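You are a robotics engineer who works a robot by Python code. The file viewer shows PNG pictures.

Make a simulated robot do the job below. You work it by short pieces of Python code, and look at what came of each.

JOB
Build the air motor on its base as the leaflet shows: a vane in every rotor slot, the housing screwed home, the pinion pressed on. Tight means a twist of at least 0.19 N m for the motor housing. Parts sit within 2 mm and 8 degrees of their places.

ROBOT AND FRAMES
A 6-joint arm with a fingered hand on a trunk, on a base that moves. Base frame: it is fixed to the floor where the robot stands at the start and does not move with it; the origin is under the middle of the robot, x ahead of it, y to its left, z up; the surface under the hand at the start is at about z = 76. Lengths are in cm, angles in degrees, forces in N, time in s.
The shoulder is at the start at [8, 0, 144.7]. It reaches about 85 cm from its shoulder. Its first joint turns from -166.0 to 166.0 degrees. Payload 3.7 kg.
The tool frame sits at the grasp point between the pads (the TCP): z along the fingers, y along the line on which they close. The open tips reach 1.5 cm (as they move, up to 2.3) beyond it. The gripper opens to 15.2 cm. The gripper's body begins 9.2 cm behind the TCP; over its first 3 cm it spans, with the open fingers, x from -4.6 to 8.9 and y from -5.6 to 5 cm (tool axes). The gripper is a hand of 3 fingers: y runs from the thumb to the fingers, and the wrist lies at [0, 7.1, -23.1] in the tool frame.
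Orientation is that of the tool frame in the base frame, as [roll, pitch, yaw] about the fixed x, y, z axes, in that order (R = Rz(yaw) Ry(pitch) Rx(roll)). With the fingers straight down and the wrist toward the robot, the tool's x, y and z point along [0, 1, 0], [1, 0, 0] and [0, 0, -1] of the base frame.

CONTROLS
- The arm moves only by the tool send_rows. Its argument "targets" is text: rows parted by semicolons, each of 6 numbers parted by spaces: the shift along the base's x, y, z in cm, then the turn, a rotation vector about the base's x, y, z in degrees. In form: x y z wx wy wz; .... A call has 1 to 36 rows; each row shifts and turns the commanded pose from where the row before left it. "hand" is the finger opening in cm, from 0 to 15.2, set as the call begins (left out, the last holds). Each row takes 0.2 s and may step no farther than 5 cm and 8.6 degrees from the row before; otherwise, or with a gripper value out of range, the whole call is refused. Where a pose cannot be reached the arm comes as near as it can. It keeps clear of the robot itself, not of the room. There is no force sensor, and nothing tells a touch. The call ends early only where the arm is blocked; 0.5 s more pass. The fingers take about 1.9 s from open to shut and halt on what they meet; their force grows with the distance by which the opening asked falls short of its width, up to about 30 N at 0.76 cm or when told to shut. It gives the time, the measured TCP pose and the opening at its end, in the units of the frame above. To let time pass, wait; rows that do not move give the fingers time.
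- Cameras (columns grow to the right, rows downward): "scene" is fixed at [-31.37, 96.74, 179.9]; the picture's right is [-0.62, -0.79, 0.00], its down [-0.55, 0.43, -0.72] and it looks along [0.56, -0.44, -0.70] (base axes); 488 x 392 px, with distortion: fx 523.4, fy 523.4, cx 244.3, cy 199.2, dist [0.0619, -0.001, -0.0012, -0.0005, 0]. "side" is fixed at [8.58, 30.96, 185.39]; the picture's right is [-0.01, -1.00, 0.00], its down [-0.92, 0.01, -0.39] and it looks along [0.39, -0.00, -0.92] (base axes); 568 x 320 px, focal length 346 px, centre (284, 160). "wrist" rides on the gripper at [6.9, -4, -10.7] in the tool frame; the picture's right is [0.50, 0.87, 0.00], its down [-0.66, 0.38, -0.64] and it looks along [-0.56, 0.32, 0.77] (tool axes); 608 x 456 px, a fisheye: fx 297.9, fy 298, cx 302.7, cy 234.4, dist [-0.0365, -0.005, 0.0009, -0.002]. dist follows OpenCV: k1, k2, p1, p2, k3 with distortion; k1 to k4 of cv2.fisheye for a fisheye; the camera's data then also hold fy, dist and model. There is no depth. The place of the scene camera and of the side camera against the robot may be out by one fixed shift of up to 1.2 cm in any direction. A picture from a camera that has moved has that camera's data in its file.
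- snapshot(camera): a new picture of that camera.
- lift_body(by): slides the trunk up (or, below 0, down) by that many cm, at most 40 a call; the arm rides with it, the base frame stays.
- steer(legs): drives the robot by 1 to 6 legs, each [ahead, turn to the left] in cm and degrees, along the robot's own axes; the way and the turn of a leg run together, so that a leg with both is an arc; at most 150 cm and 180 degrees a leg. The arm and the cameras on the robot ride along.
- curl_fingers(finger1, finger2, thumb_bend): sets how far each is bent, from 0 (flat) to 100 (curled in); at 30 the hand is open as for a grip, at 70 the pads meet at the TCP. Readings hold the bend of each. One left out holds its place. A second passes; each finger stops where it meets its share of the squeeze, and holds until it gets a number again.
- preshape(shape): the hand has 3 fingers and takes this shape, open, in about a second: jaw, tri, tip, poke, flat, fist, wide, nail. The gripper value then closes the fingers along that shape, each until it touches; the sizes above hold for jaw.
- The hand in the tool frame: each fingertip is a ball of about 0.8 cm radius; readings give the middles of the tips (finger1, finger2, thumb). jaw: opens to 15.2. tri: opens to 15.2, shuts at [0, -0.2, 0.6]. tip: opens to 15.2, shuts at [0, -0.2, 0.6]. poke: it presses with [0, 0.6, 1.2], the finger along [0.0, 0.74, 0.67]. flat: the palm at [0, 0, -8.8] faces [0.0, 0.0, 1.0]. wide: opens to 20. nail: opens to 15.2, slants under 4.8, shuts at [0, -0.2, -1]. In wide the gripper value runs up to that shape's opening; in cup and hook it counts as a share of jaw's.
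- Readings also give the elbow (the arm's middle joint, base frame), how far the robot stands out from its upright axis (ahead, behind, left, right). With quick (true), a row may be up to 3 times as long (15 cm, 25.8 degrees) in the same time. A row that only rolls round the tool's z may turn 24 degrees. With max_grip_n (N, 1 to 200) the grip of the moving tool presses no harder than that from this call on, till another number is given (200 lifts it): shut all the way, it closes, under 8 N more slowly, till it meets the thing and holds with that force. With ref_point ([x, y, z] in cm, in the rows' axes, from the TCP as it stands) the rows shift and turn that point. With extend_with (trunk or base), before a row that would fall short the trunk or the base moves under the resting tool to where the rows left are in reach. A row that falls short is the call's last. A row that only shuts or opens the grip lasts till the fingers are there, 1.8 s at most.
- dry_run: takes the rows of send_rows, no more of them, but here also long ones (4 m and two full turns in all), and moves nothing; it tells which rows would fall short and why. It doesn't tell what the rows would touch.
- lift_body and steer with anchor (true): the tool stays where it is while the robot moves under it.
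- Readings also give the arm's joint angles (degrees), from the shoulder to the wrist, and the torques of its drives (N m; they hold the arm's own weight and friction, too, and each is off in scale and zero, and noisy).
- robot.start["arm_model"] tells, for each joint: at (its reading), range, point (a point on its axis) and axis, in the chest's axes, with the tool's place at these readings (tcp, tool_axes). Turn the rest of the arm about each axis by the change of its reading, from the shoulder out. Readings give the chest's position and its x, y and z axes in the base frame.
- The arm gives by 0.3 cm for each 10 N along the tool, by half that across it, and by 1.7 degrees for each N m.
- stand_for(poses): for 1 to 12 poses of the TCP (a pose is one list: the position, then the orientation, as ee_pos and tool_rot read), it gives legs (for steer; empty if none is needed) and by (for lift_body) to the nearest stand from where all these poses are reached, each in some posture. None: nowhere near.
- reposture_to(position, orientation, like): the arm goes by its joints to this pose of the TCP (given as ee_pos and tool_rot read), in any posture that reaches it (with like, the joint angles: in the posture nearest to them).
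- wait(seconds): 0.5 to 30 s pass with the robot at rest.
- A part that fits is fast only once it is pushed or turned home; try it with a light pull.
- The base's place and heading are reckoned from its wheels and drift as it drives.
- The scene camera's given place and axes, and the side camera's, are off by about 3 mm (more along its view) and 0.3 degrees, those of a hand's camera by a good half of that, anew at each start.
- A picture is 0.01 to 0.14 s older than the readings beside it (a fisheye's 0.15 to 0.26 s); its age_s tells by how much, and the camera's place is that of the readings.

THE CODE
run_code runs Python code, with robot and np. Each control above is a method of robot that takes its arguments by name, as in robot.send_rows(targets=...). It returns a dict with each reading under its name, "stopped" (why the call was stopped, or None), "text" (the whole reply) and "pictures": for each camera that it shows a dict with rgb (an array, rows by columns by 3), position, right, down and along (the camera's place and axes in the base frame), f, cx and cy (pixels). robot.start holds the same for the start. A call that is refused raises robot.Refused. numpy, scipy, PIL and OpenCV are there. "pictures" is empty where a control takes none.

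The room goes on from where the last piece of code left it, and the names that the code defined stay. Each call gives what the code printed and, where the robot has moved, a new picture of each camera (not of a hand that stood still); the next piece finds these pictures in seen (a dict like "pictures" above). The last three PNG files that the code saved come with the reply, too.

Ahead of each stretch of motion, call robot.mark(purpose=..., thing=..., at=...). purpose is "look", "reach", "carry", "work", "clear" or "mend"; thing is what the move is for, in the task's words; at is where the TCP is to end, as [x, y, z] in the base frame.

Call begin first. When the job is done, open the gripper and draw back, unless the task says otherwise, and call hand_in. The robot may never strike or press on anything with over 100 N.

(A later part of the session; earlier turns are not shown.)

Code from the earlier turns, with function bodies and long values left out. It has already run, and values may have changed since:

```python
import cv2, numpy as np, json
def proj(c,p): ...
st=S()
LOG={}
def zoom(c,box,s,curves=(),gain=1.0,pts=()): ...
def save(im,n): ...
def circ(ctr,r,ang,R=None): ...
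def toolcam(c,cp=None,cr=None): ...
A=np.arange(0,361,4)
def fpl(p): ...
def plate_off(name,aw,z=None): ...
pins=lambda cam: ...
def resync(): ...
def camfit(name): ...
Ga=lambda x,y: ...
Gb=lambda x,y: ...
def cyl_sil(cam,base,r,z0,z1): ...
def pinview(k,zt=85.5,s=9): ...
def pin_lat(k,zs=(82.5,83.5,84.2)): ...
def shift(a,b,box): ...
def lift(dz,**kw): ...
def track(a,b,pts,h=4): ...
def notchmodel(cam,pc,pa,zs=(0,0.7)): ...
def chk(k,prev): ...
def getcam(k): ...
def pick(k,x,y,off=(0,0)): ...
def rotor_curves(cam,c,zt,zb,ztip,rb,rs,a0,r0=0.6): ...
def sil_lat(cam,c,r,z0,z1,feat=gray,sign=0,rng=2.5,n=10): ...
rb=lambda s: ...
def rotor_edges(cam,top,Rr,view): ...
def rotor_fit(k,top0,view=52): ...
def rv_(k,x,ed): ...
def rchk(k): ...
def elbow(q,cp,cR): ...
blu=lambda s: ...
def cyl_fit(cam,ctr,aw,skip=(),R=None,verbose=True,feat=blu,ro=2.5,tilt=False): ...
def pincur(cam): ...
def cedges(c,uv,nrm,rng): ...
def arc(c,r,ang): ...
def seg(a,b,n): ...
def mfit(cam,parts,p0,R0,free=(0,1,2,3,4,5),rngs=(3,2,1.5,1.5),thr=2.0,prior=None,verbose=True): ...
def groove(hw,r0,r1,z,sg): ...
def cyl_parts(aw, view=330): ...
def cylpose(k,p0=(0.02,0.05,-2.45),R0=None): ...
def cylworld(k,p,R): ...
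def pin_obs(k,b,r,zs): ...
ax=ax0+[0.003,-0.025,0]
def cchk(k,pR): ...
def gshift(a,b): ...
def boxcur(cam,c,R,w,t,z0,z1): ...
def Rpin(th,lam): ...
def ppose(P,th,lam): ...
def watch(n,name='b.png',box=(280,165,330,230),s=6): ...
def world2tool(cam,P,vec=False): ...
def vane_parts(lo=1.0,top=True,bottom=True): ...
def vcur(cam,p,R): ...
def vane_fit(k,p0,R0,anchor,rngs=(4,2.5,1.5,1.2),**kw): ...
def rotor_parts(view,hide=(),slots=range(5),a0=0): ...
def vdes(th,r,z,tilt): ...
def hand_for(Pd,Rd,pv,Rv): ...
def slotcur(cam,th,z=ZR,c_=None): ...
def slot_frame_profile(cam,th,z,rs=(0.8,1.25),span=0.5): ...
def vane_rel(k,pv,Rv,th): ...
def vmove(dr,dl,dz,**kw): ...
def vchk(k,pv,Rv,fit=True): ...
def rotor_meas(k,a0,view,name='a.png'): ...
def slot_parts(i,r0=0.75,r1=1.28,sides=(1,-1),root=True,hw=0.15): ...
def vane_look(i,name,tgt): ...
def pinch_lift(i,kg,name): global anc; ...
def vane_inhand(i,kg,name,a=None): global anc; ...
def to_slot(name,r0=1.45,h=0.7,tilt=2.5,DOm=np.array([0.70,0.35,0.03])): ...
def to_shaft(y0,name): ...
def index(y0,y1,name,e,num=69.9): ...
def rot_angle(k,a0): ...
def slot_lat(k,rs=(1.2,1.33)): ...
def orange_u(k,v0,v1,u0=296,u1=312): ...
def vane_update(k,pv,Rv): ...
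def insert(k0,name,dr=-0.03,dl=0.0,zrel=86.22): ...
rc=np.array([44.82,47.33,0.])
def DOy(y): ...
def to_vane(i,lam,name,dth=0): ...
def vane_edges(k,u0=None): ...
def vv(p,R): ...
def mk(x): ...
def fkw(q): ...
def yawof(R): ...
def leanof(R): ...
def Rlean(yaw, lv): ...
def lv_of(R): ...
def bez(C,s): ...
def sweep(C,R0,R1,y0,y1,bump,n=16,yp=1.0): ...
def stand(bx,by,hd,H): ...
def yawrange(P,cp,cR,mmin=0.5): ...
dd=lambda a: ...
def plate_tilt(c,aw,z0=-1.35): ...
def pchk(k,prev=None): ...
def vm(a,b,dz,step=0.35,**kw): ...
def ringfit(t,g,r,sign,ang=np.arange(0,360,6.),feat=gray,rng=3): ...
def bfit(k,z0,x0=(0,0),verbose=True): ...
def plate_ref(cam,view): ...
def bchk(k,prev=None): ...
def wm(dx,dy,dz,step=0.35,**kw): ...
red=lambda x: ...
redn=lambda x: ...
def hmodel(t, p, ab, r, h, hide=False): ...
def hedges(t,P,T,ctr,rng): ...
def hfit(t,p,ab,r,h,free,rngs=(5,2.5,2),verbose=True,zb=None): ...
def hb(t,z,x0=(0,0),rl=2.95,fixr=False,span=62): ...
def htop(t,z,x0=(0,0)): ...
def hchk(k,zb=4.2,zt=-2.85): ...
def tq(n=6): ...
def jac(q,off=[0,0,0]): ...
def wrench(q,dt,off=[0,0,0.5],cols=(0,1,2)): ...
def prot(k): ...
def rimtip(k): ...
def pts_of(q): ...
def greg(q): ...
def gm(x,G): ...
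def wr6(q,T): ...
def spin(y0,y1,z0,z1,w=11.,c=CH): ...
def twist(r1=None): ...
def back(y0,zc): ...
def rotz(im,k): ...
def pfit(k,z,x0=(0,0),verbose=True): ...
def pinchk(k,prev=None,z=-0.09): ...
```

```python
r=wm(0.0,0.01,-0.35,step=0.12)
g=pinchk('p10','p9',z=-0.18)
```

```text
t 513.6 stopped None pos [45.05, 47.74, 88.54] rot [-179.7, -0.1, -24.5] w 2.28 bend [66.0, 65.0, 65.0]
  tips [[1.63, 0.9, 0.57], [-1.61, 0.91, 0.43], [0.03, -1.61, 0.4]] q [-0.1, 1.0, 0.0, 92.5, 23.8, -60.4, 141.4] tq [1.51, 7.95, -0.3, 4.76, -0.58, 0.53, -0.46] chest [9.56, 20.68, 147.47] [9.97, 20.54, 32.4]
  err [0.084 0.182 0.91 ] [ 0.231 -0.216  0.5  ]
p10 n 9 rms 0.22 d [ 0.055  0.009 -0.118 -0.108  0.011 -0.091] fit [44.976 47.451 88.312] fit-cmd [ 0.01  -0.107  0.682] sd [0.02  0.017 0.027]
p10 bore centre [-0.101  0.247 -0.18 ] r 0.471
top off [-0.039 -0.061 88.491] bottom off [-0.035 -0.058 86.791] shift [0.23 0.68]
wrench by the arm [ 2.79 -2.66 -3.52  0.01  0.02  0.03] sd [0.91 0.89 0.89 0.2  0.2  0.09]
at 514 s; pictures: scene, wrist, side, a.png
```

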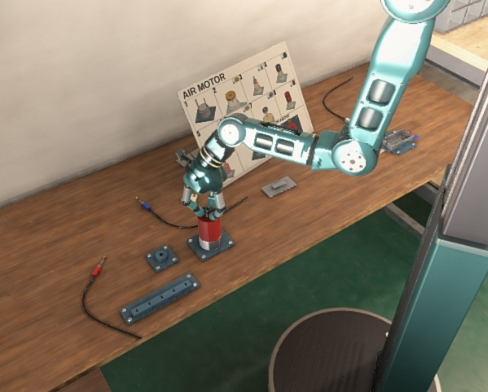

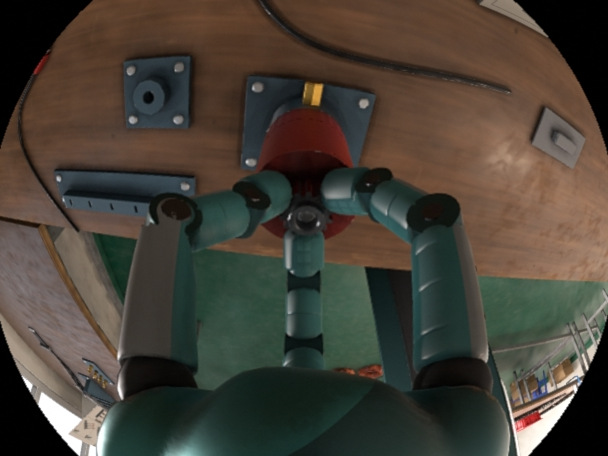

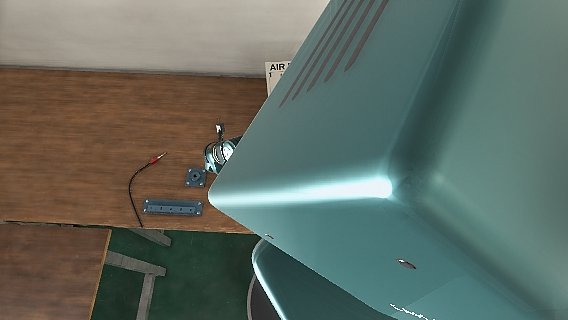

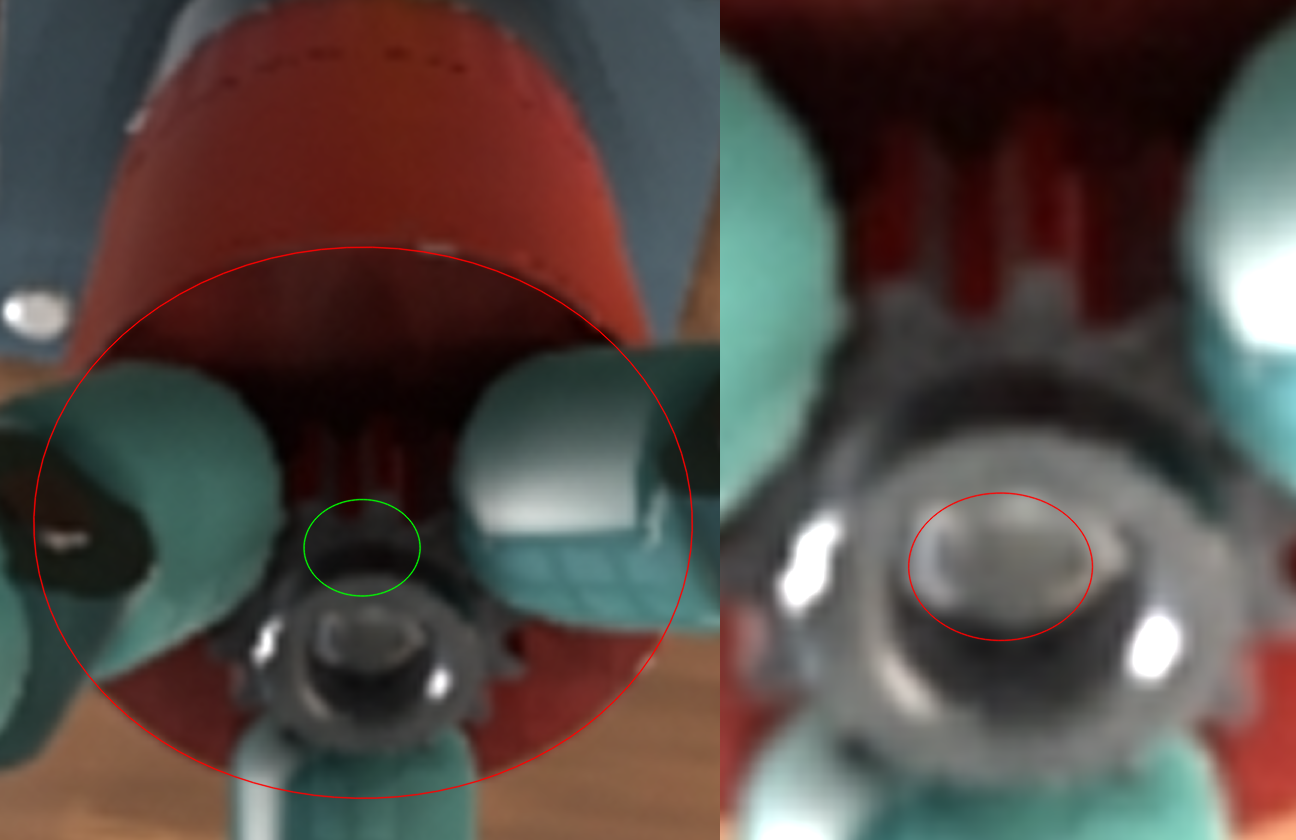

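```python
r=wm(-0.05,0.05,-0.7,step=0.18,hand=0,max_grip_n=30)
g=pinchk('p11','p10',z=-0.25)
save(np.hstack([zoom(toolcam(LOG[k]),(282,170,330,240),10,(),2.6) for k in ('p9','p10','p11')]),'b.png')
```

```text
t 515.4 stopped None pos [44.97, 47.91, 88.26] rot [-179.5, -0.2, -24.6] w 2.42 bend [66.0, 66.0, 65.0]
  tips [[1.58, 0.87, 0.46], [-1.59, 0.89, 0.43], [-0.08, -1.49, 0.38]] q [-0.4, 1.2, 0.0, 91.8, 23.7, -59.5, 141.4] tq [0.57, 3.2, -0.27, 1.8, -0.7, 0.28, -0.34] chest [9.35, 20.38, 147.32] [9.97, 20.54, 32.4]
  err [0.054 0.302 1.33 ] [ 0.37  -0.391  0.401]
p11 n 9 rms 0.23 d [ 0.055 -0.058 -0.109 -0.103  0.047 -0.091] fit [44.945 47.577 88.164] fit-cmd [ 0.029 -0.031  1.234] sd [0.02  0.015 0.029]
p11 bore centre [-0.139  0.31  -0.25 ] r 0.465
top off [-0.133  0.022 88.412] bottom off [-0.122  0.028 86.712] shift [0.79 2.28]
wrench by the arm [  1.69  -0.24 -15.26   0.02  -0.29  -0.12] sd [0.92 0.89 0.9  0.2  0.2  0.09]
at 516 s; pictures: scene, wrist, side, a.png, b.png
```

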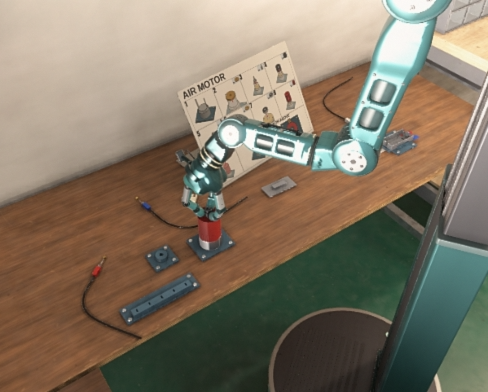

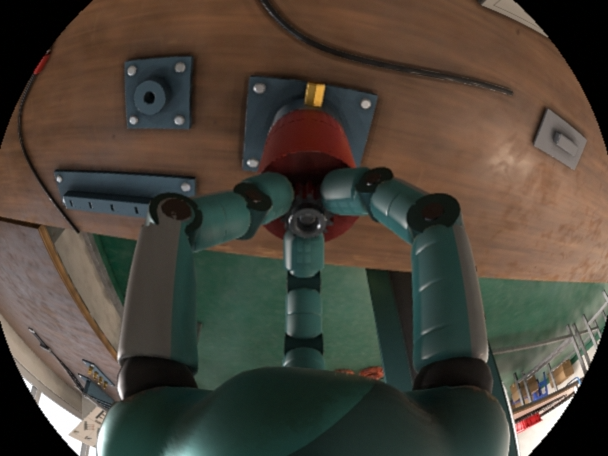

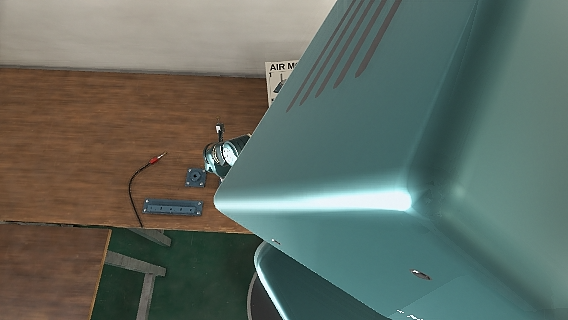

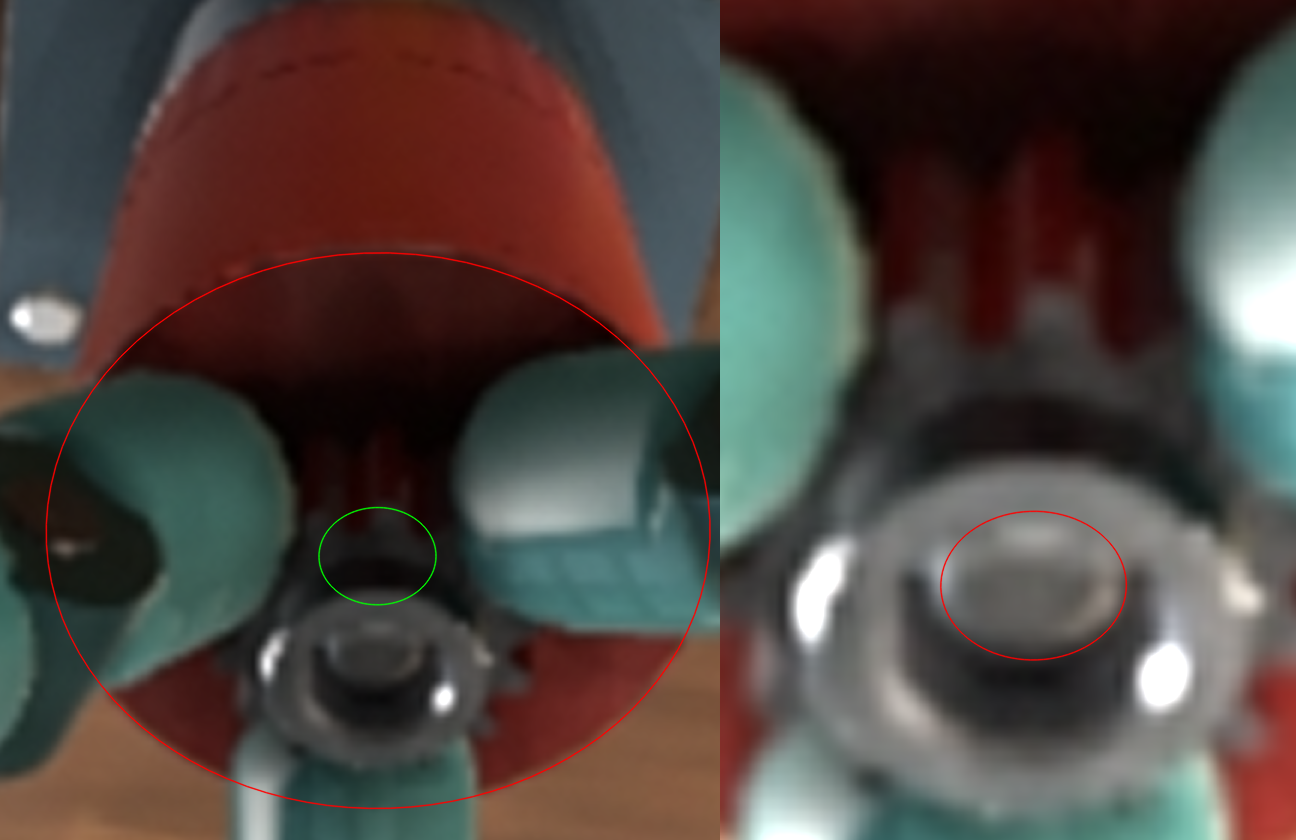

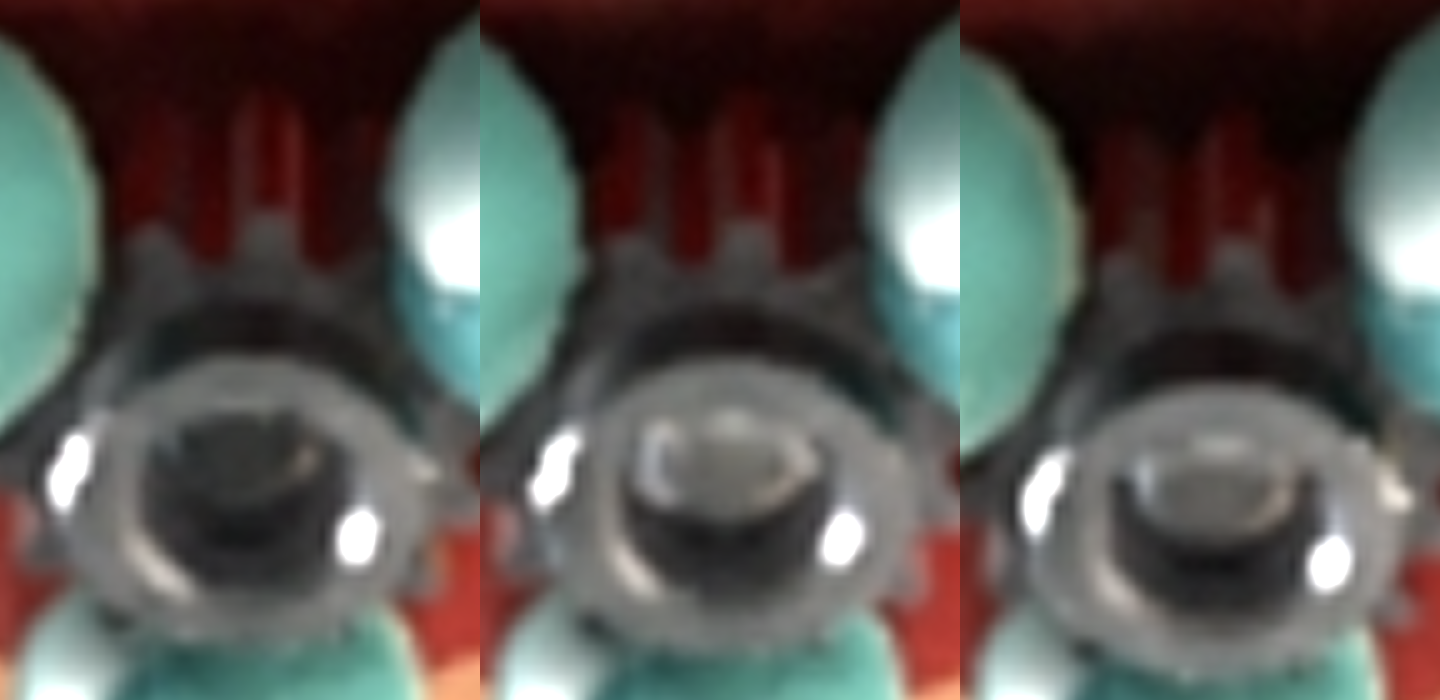

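```python
from PIL import Image
S={c:robot.snapshot(camera=c) for c in ['scene','side','wrist']}
for c in S:
    p=S[c]['pictures'][c]
    im=Image.fromarray(p['rgb']); im=im.resize((im.width*2,im.height*2),Image.LANCZOS); im.save(f'now_{c}.png')
print(st.r['text'])
```

```text
clock: 515.9
ee_pos: [44.97, 47.91, 88.26]
tool_rot: [-179.6, -0.2, -24.6]
gripper_width: 2.42
shape: tri
bend: [66.0, 66.0, 65.0]
fingertips: [[1.58, 0.87, 0.46], [-1.59, 0.89, 0.43], [-0.08, -1.49, 0.38]]
joint angles: [-0.4, 1.2, 0.0, 91.8, 23.7, -59.6, 141.4]
joint torques: [0.29, 3.4, -0.31, 1.61, -0.62, 0.36, -0.35]
elbow: [19.73, 27.45, 113.19]
trunk travel left (down, up): [-83.5, 0.5]
robot x, y, heading: [9.97, 20.54, 32.4]
stands out: [54.3, 26.8, 30.4, 30.4]
chest position: [9.36, 20.39, 147.32]
chest axes: [[0.8449, 0.5349, 0.0023], [-0.5349, 0.8449, 0.0001], [-0.0019, -0.0013, 1.0]]
at 516 s; pictures: now_scene.png, now_side.png, now_wrist.png
```

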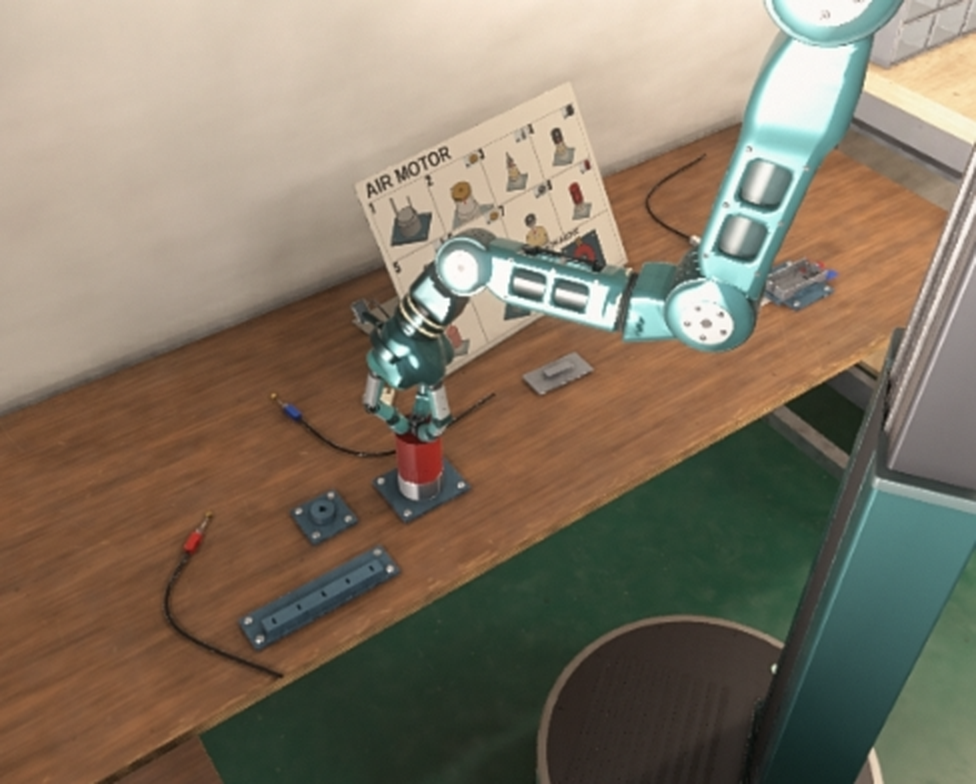

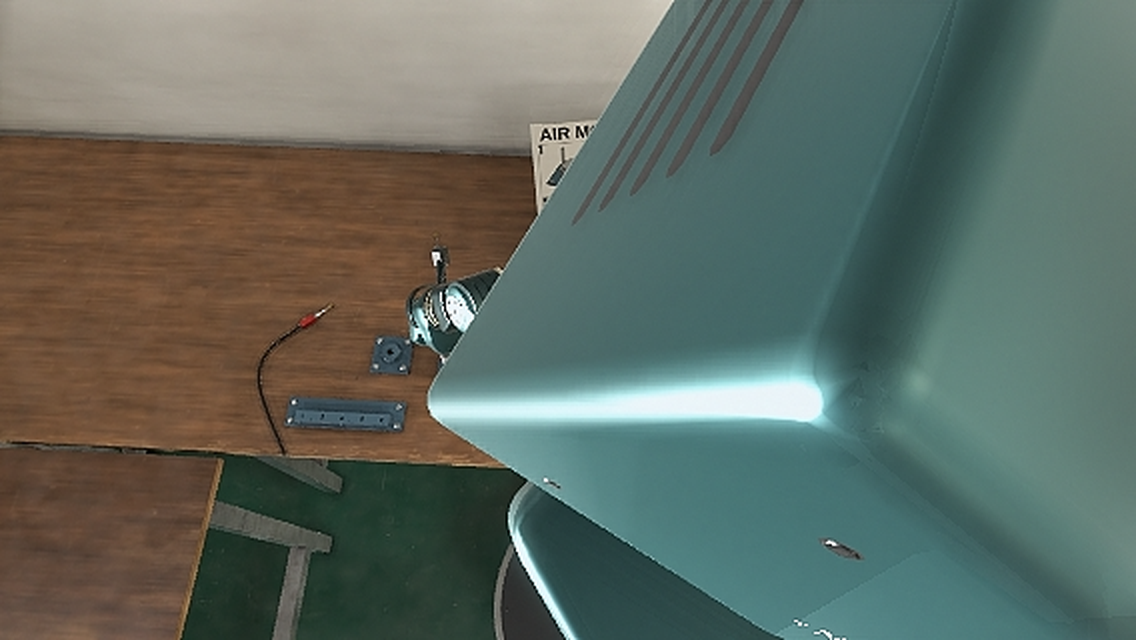

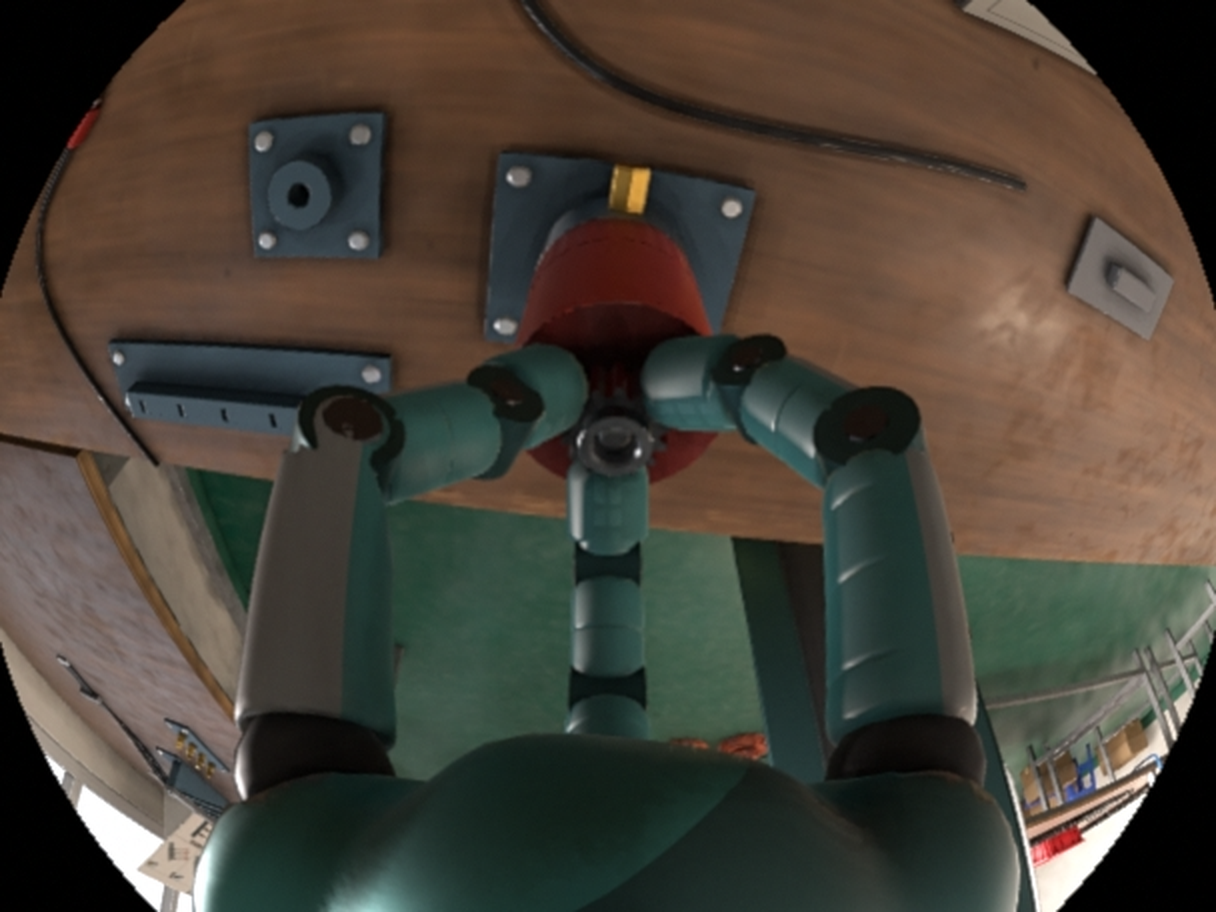

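```python
print(list(LOG.keys()))
import os
print(sorted([f for f in os.listdir('.') if f.endswith('.png')]))
save(np.hstack([zoom(LOG[k],(270,165,345,250),7,(),2.4) for k in ['p9','p10','p11']]),'a.png')
```

```text
['leaf', 'leaf2', 'drive1', 'pB0', 'pB1', 'pB2', 'pB3', 'pB4', 'pB5', 'pB6', 'pB7', 'pB8', 'pB9', 'pB10', 'pB11', 'pB12', 'pB13', 'pB14', 'pB15', 'pB16', 'pB17', 'pB18', 'pB19', 'pB20', 'pB21', 'pB22', 'm1', 'm2', 'm3', 'm4', 'm5', 'm6', 'm7', 's2a', 'g1', 'g2', 'g3', 'g4', 'g5', 'e1', 'e2', 'e3', 'e4', '_tmp', 'e5', 'e6', 'e7', 'e8', 'e9', 'e10', 'h1', 'h2', 'h3', 'h4', 'h5', 'h6', 'h7', 'h8', 'h9', 'h10', 'r1', 'r2', 'r3', 'r4', 'r5', 'r6', 'r7', 'c0', 'c1', 'c2', 'c3', 'c4', 'c5', 'c6', 'c7', 'c8', 'c9', 'c10', 'c11', 'v1', 'v2', 'v3', 'v4', 'v5', 'v6', 'v7', 'v8', '_t0', '_t1', '_t2', '_t3', '_t4', '_t5', 'v9', 'v10', 'v11', 'v12', 'v13', 'v14', 'i1', 'i2', 'w1', 'w2', 'w3g', 'w3', 'w4', 'w5', 'w6', 'w7', 'w8', 'w9', 'i3', 'i4', 'x1', 'x2', 'x3g', 'x3', 'x4', 'x5', 'x6a', 'x6b', 'x6c', 'i5', 'i6', 'y1', 'y2', 'y3g', 'y3', 'y4', 'y5', 'y6', 'y7a', 'y7b', 'y7c', 'z1', 'z2', 'z3', 'z4g', 'z4', 'z5', 'z6', 'z7', 'z8a', 'z8b', 'z8c', 'q0', 'q1', 'q2', 'q3', 'q4', 'q5', 'q6', 'q7', 'q8', 'q9', 'q10', 'q11', 'q12', 'q13', 'q14', 'q15', 'q16', 'q17', 'b1', 'b2', 'b3', 'b4', 'b5', 'b6', 'b7', 'b8', 'b9', 'b10', 'b11', 'b12', 'm1_', 'm2_', 'm3_', 'm4_', 'm5_', 'm6_', 'm7_', 'm8_', 'm9a', 'm9_', 'm10_', 'm11_', 'm12_', 'm13_', 'n1', 'n2', 'n3', 'n4', 'n5', 'n6', 'n7', 'n8', 'n9', 'n10', 'n11', 'n12', 'n13', 'p0', 'p1', 'p2', 'p3', 'p4', 'p5', 'p6', 'p7', 'p8', 'p9', 'p10', 'p11']
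['a.png', 'b.png', 'c.png', 'now_scene.png', 'now_side.png', 'now_wrist.png']
at 516 s; pictures: a.png
```

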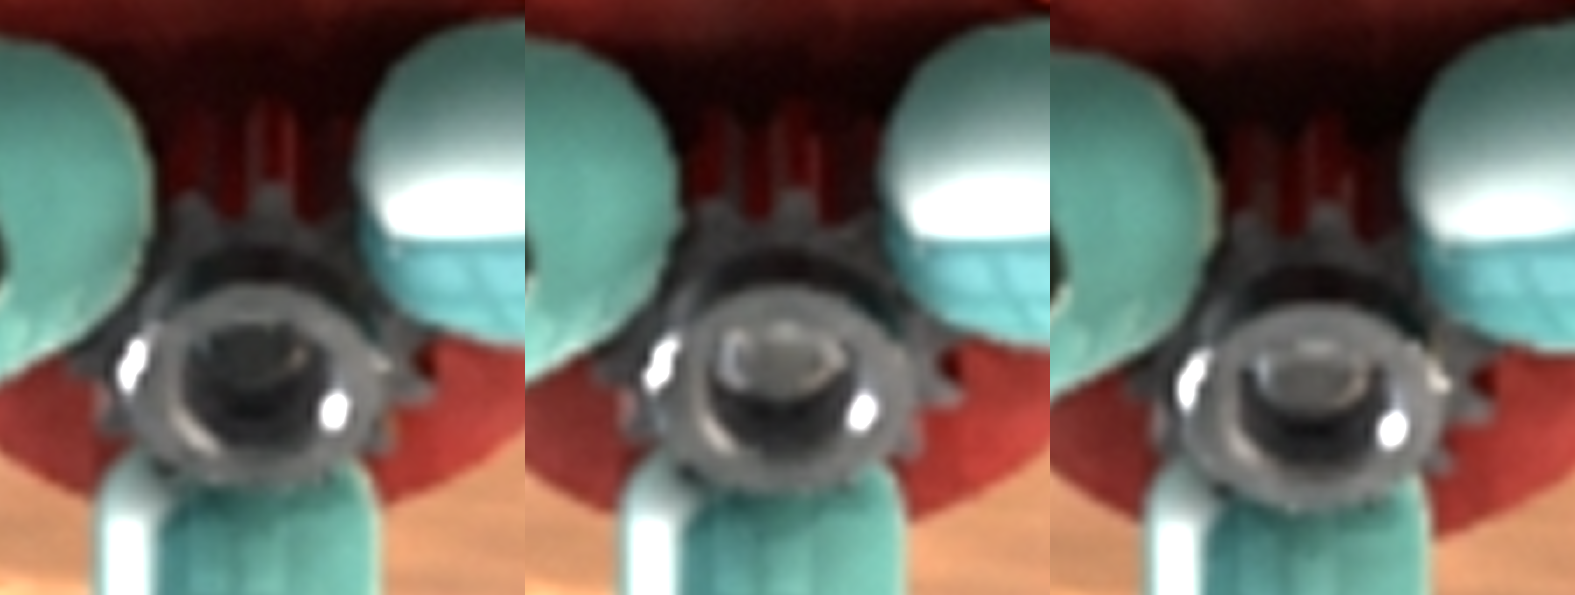

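```python
for k in ['leaf','leaf2']:
    c=LOG[k]; print(k,c['rgb'].shape, 'f32' in c)
save(zoom(LOG['leaf'],(0,0,608,456),2),'a.png'); save(zoom(LOG['leaf2'],(0,0,608,456),2),'b.png')
```

```text
leaf (456, 608, 3) True
leaf2 (456, 608, 3) True
at 516 s; pictures: a.png, b.png
```

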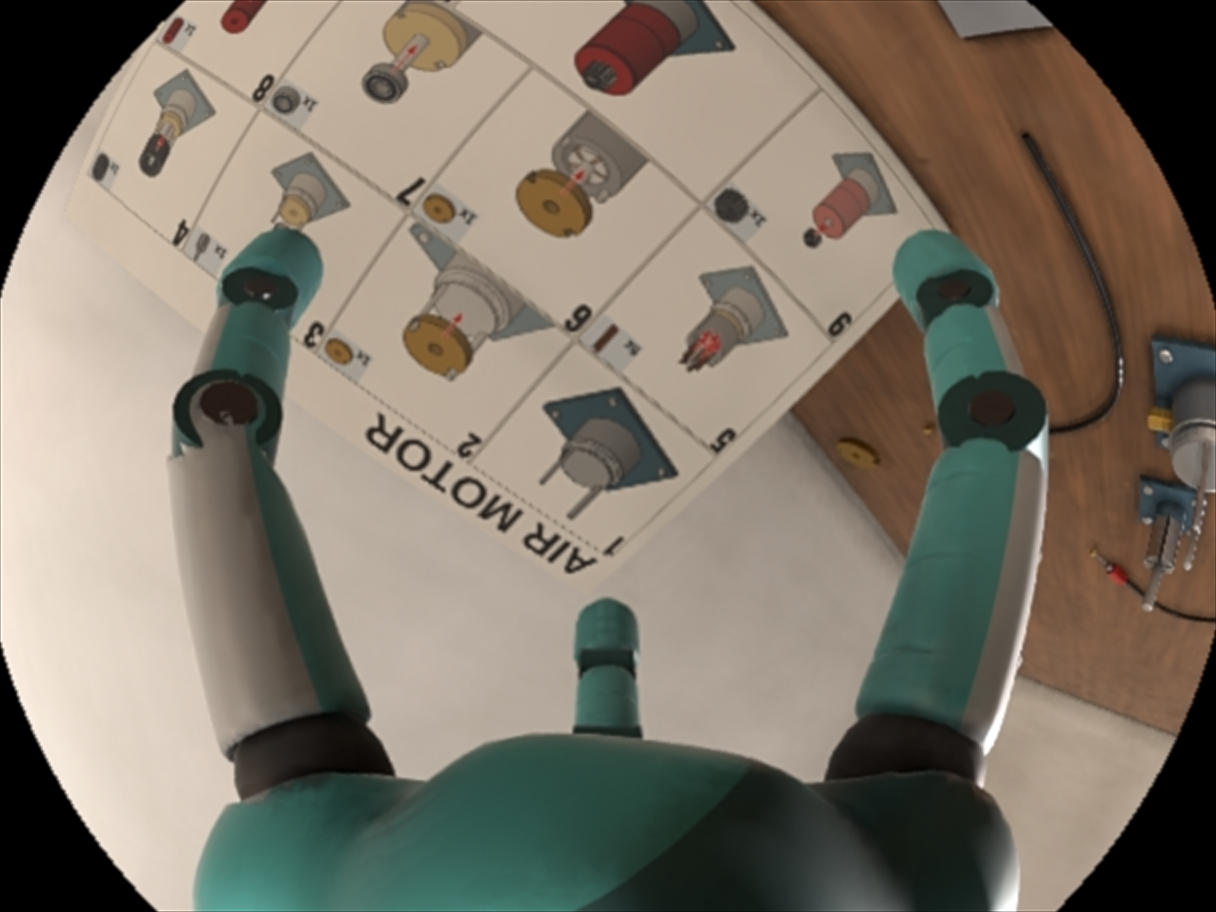

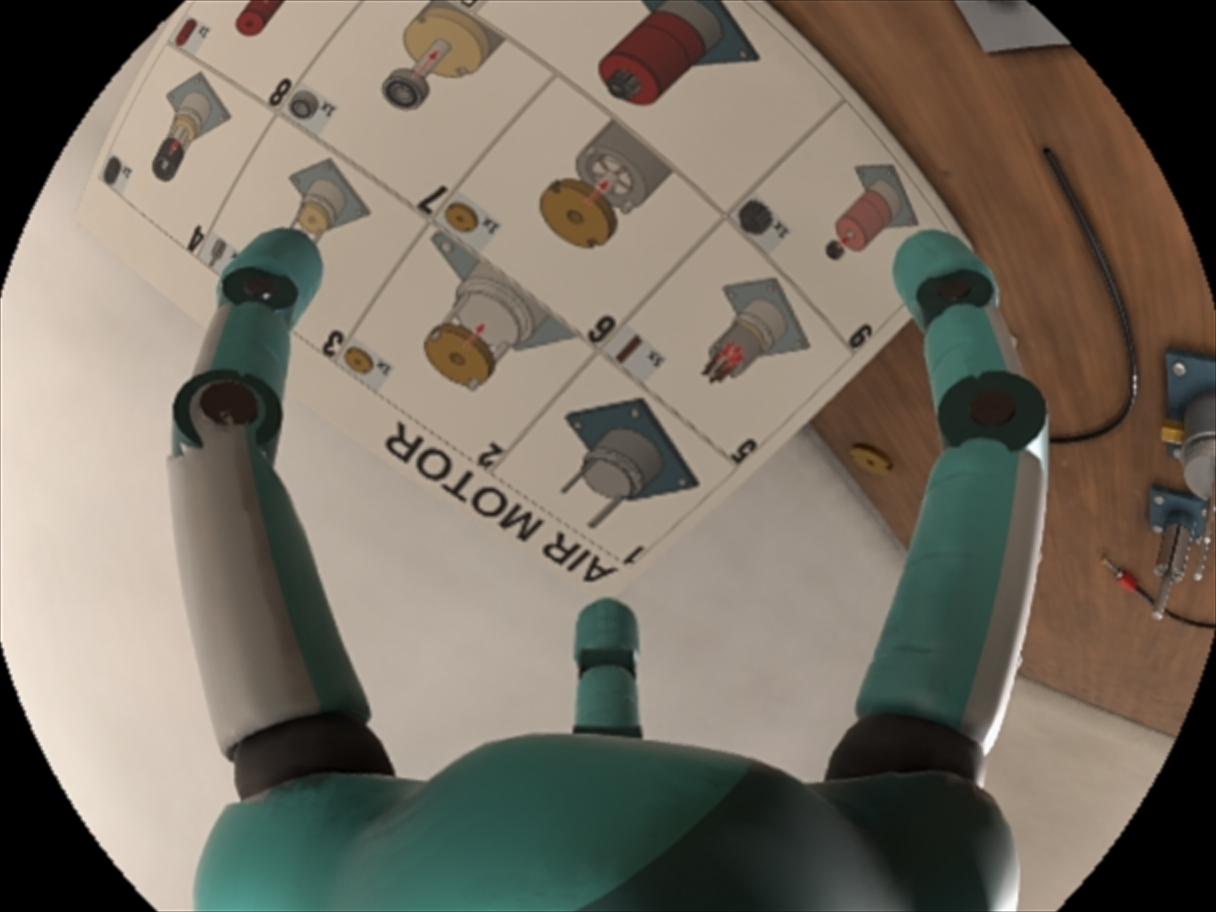

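```python
a=zoom(LOG['leaf'],(280,0,350,60),12,(),1.8); b=zoom(LOG['leaf2'],(292,0,362,60),12,(),1.8)
save(np.hstack([a[::-1,::-1],b[::-1,::-1]]),'a.png')
a=zoom(LOG['leaf'],(345,70,455,135),9,(),1.5)
save(a[::-1,::-1],'b.png')
```

```text
at 516 s; pictures: a.png, b.png
```

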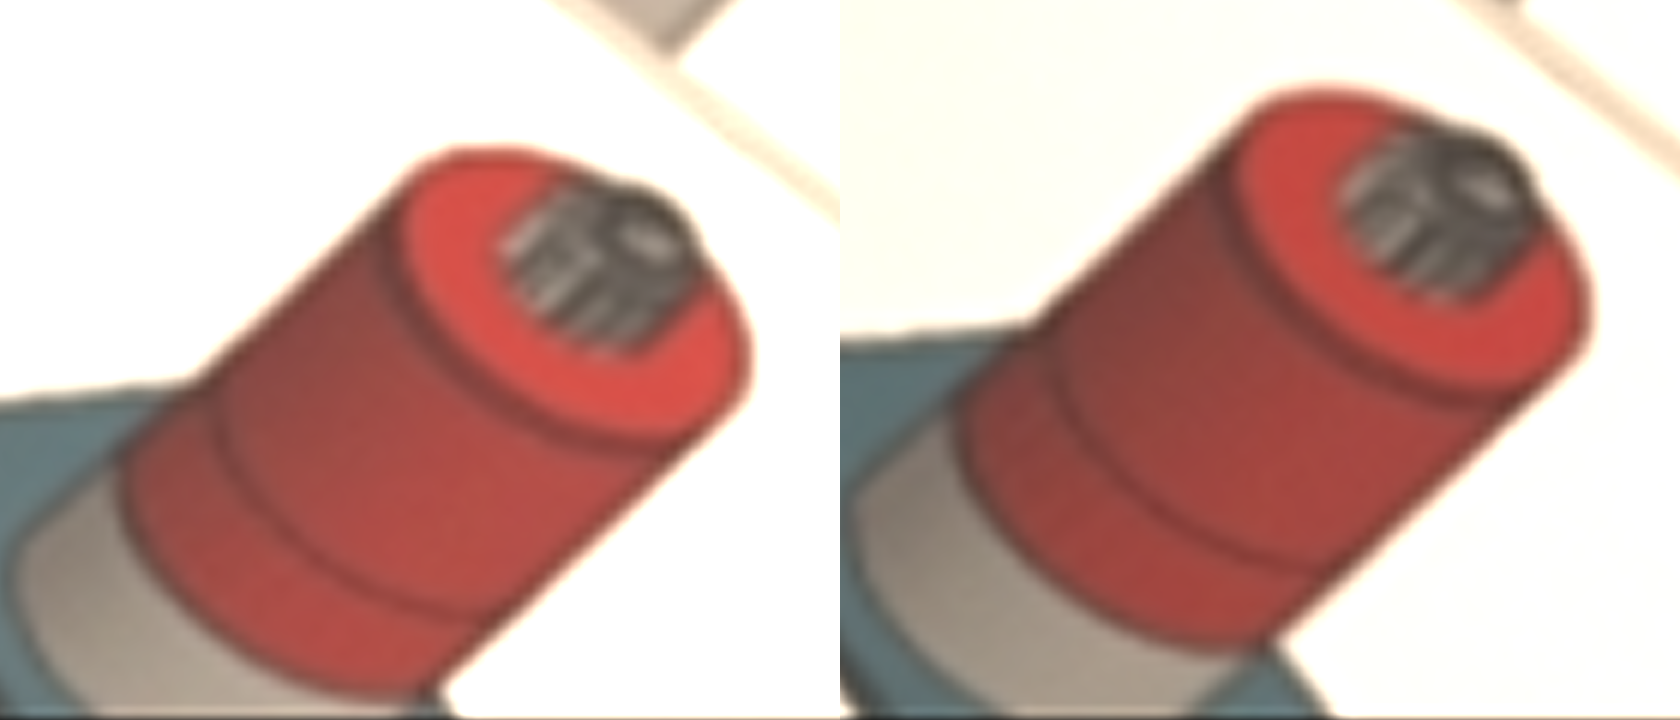

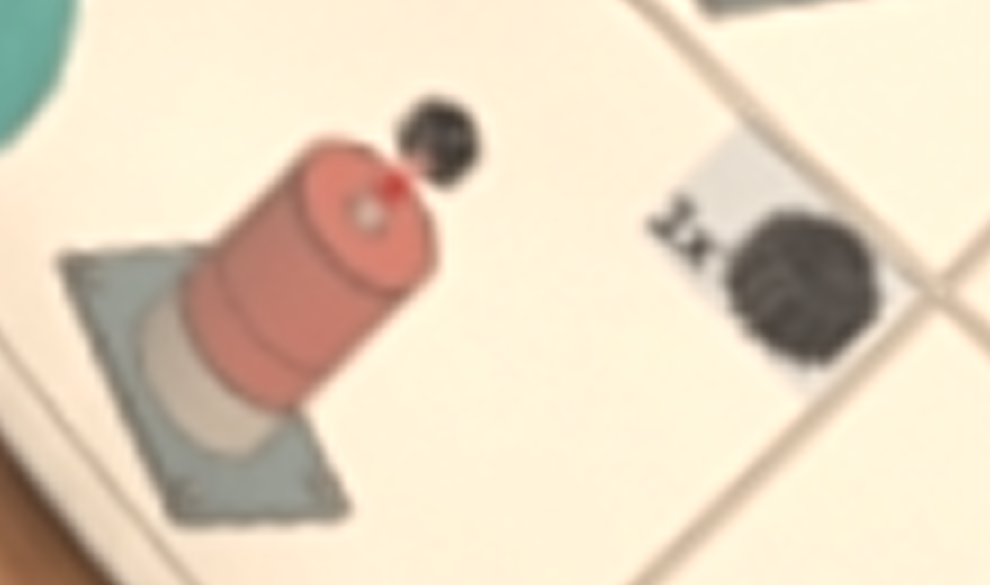

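```python
robot.mark(purpose='work',thing='pinion',at=[44.9,47.6,87.9])
r=wm(0,0,-0.55,step=0.15)
g=pinchk('p12','p11',z=-0.35)
print(st.r['text'])
save(np.hstack([zoom(LOG[k],(270,165,345,250),7,(),2.4) for k in ['p10','p11','p12']]),'b.png')
```

```text
t 516.7 stopped None pos [44.97, 47.91, 88.24] rot [-179.2, -0.2, -24.7] w 2.41 bend [66.0, 66.0, 65.0]
  tips [[1.58, 0.87, 0.46], [-1.59, 0.89, 0.43], [-0.08, -1.49, 0.38]] q [-0.3, 1.2, 0.0, 91.5, 24.0, -59.3, 141.1] tq [1.87, 0.46, -0.4, -0.65, -1.5, 0.35, -0.7] chest [9.22, 20.4, 147.46] [9.97, 20.54, 32.4]
  err [0.054 0.302 1.86 ] [ 0.642 -0.518  0.301]
p12 n 9 rms 0.26 d [ 0.021 -0.025 -0.065 -0.108 -0.035 -0.121] fit [44.937 47.564 88.136] fit-cmd [ 0.021 -0.044  1.756] sd [0.02  0.014 0.026]
p12 bore centre [-0.077  0.285 -0.35 ] r 0.478
top off [-0.075  0.005 88.482] bottom off [-0.061  0.018 86.782] shift [0.12 0.31]
wrench by the arm [  4.31  -1.76 -24.46   0.22  -0.4   -0.07] sd [0.92 0.89 0.9  0.2  0.2  0.09]
clock: 517.2
ee_pos: [44.97, 47.91, 88.24]
tool_rot: [-179.2, -0.2, -24.7]
gripper_width: 2.41
shape: tri
bend: [66.0, 66.0, 65.0]
fingertips: [[1.58, 0.87, 0.46], [-1.59, 0.89, 0.43], [-0.08, -1.49, 0.38]]
joint angles: [-0.3, 1.2, 0.0, 91.5, 24.0, -59.3, 141.1]
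joint torques: [1.33, 0.05, -0.38, -0.31, -1.69, 0.33, -0.68]
elbow: [20.07, 27.25, 112.95]
trunk travel left (down, up): [-83.5, 0.5]
robot x, y, heading: [9.97, 20.54, 32.4]
stands out: [54.3, 26.8, 30.4, 30.4]
chest position: [9.21, 20.38, 147.45]
chest axes: [[0.8448, 0.535, 0.0033], [-0.535, 0.8448, -0.0001], [-0.0029, -0.0017, 1.0]]
at 517 s; pictures: scene, wrist, side, a.png, b.png
```

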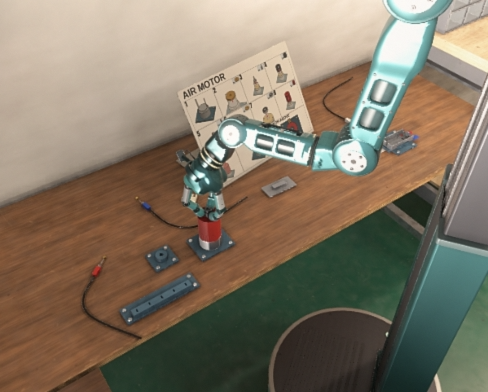

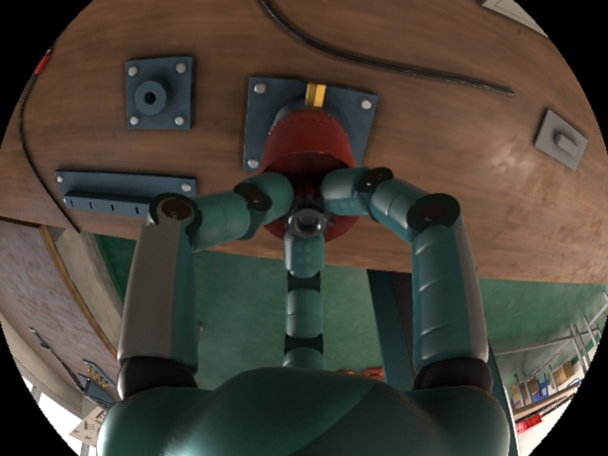

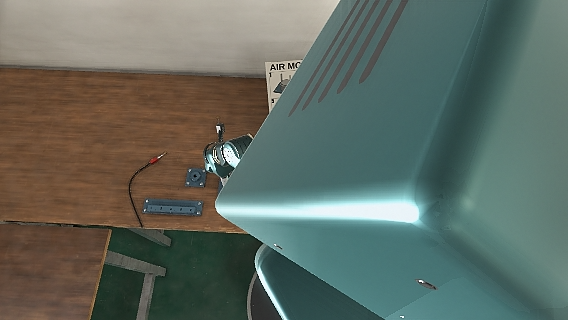

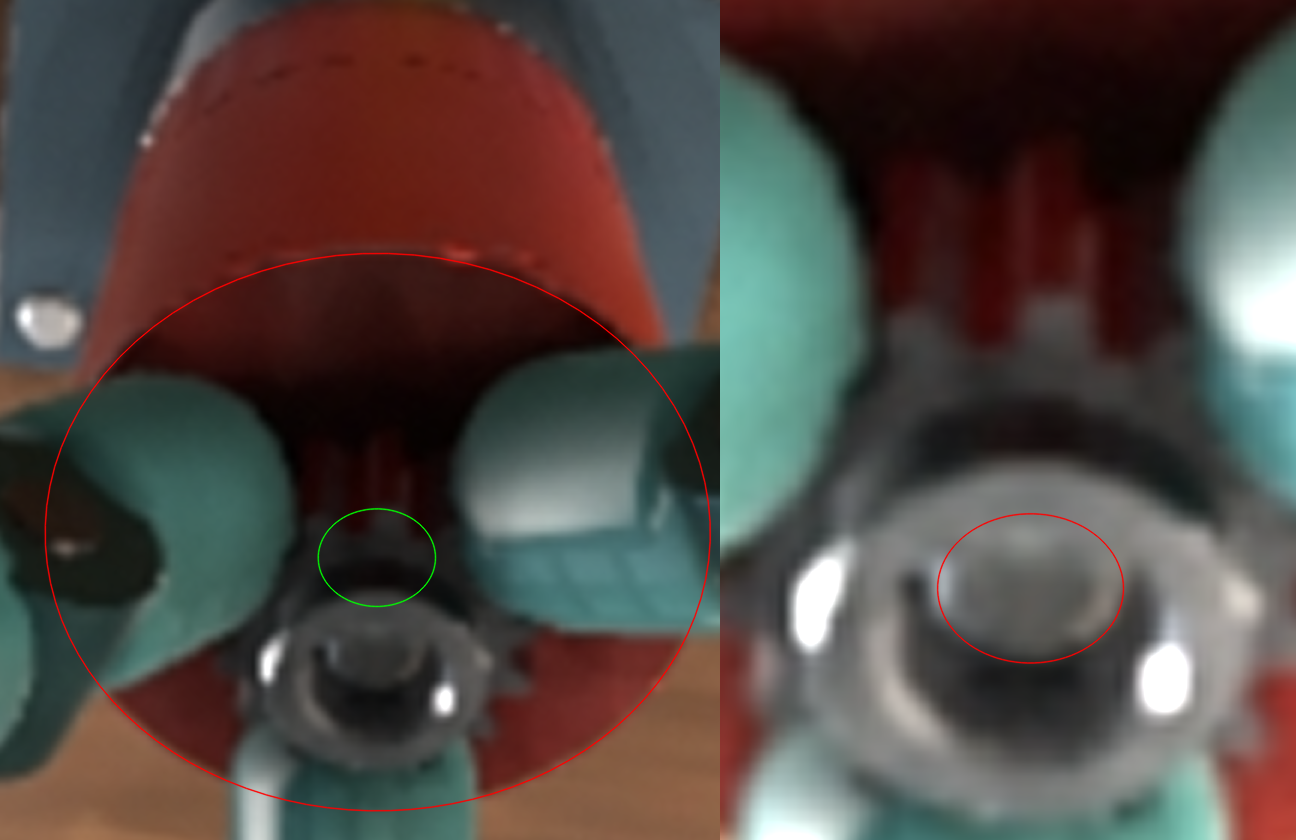

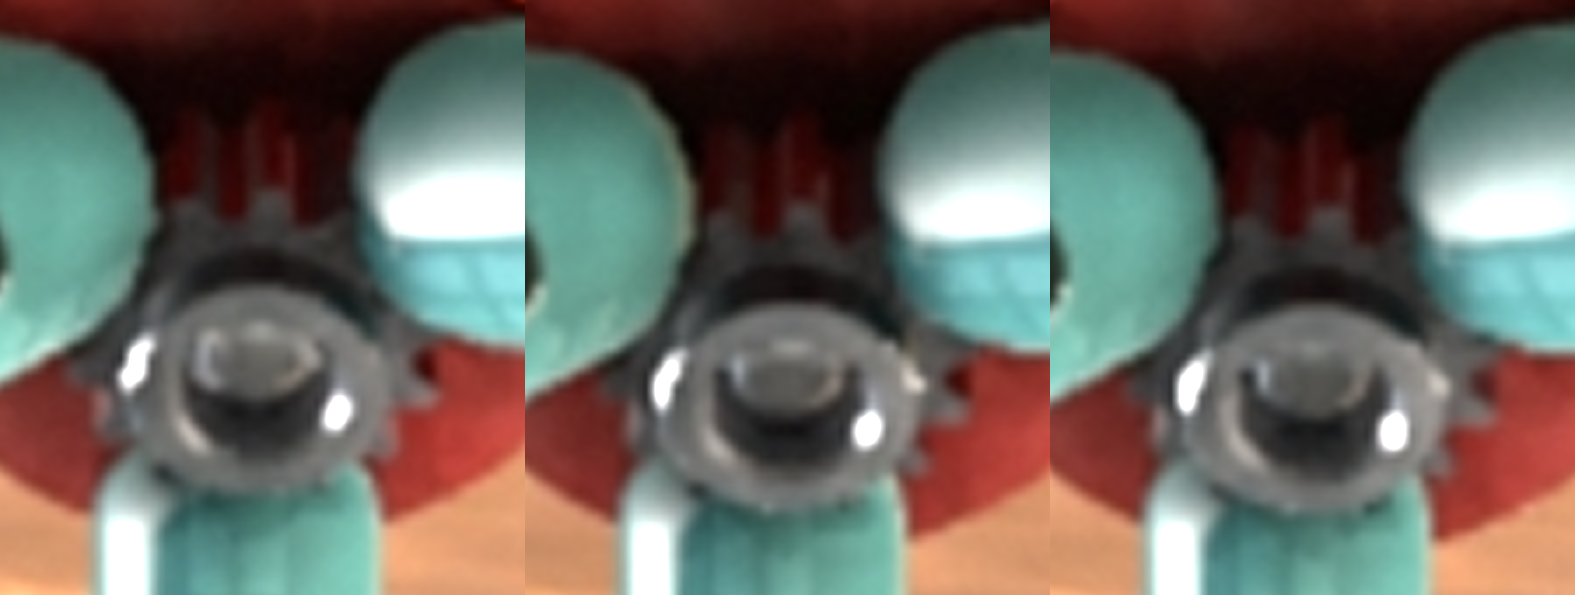

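```python
cam=LOG['p12']['cam']
c0=rc+np.array([-0.07,0.0,0])
print(rc,ax,cam['position'])
def gam(im,g=0.5): return (255*(im/255.)**g).astype(np.uint8)
c2=dict(cam); c2['f32']=255*(cam['f32']/255.)**0.5
box=(276,160,340,245)
save(np.hstack([zoom(c2,box,11,(),1.5),zoom(c2,box,11,[proj(cam,circ(c0+[0,0,86.8],1.15,A)),proj(cam,circ(c0+[0,0,87.1],1.15,A)),proj(cam,circ(c0+[0,0,88.05],1.15,A)),proj(cam,circ(c0+[0,0,88.48],0.8,A)),proj(cam,circ(c0+[0,0,88.05],0.8,A))],1.5)]),'a.png')
ims=[]
for k in ['p1','p2','p3','p4','p5','p6']:
    c=dict(LOG[k]); c['f32']=255*(c['f32']/255.)**0.7
    ims.append(zoom(c,(255,140,355,260),5,(),1.3))
save(np.vstack([np.hstack(ims[:3]),np.hstack(ims[3:])]),'b.png')
```

```text
[44.82 47.33  0.  ] [44.807 47.319  0.   ] [53.036 48.175 99.286]
at 517 s; pictures: a.png, b.png
```

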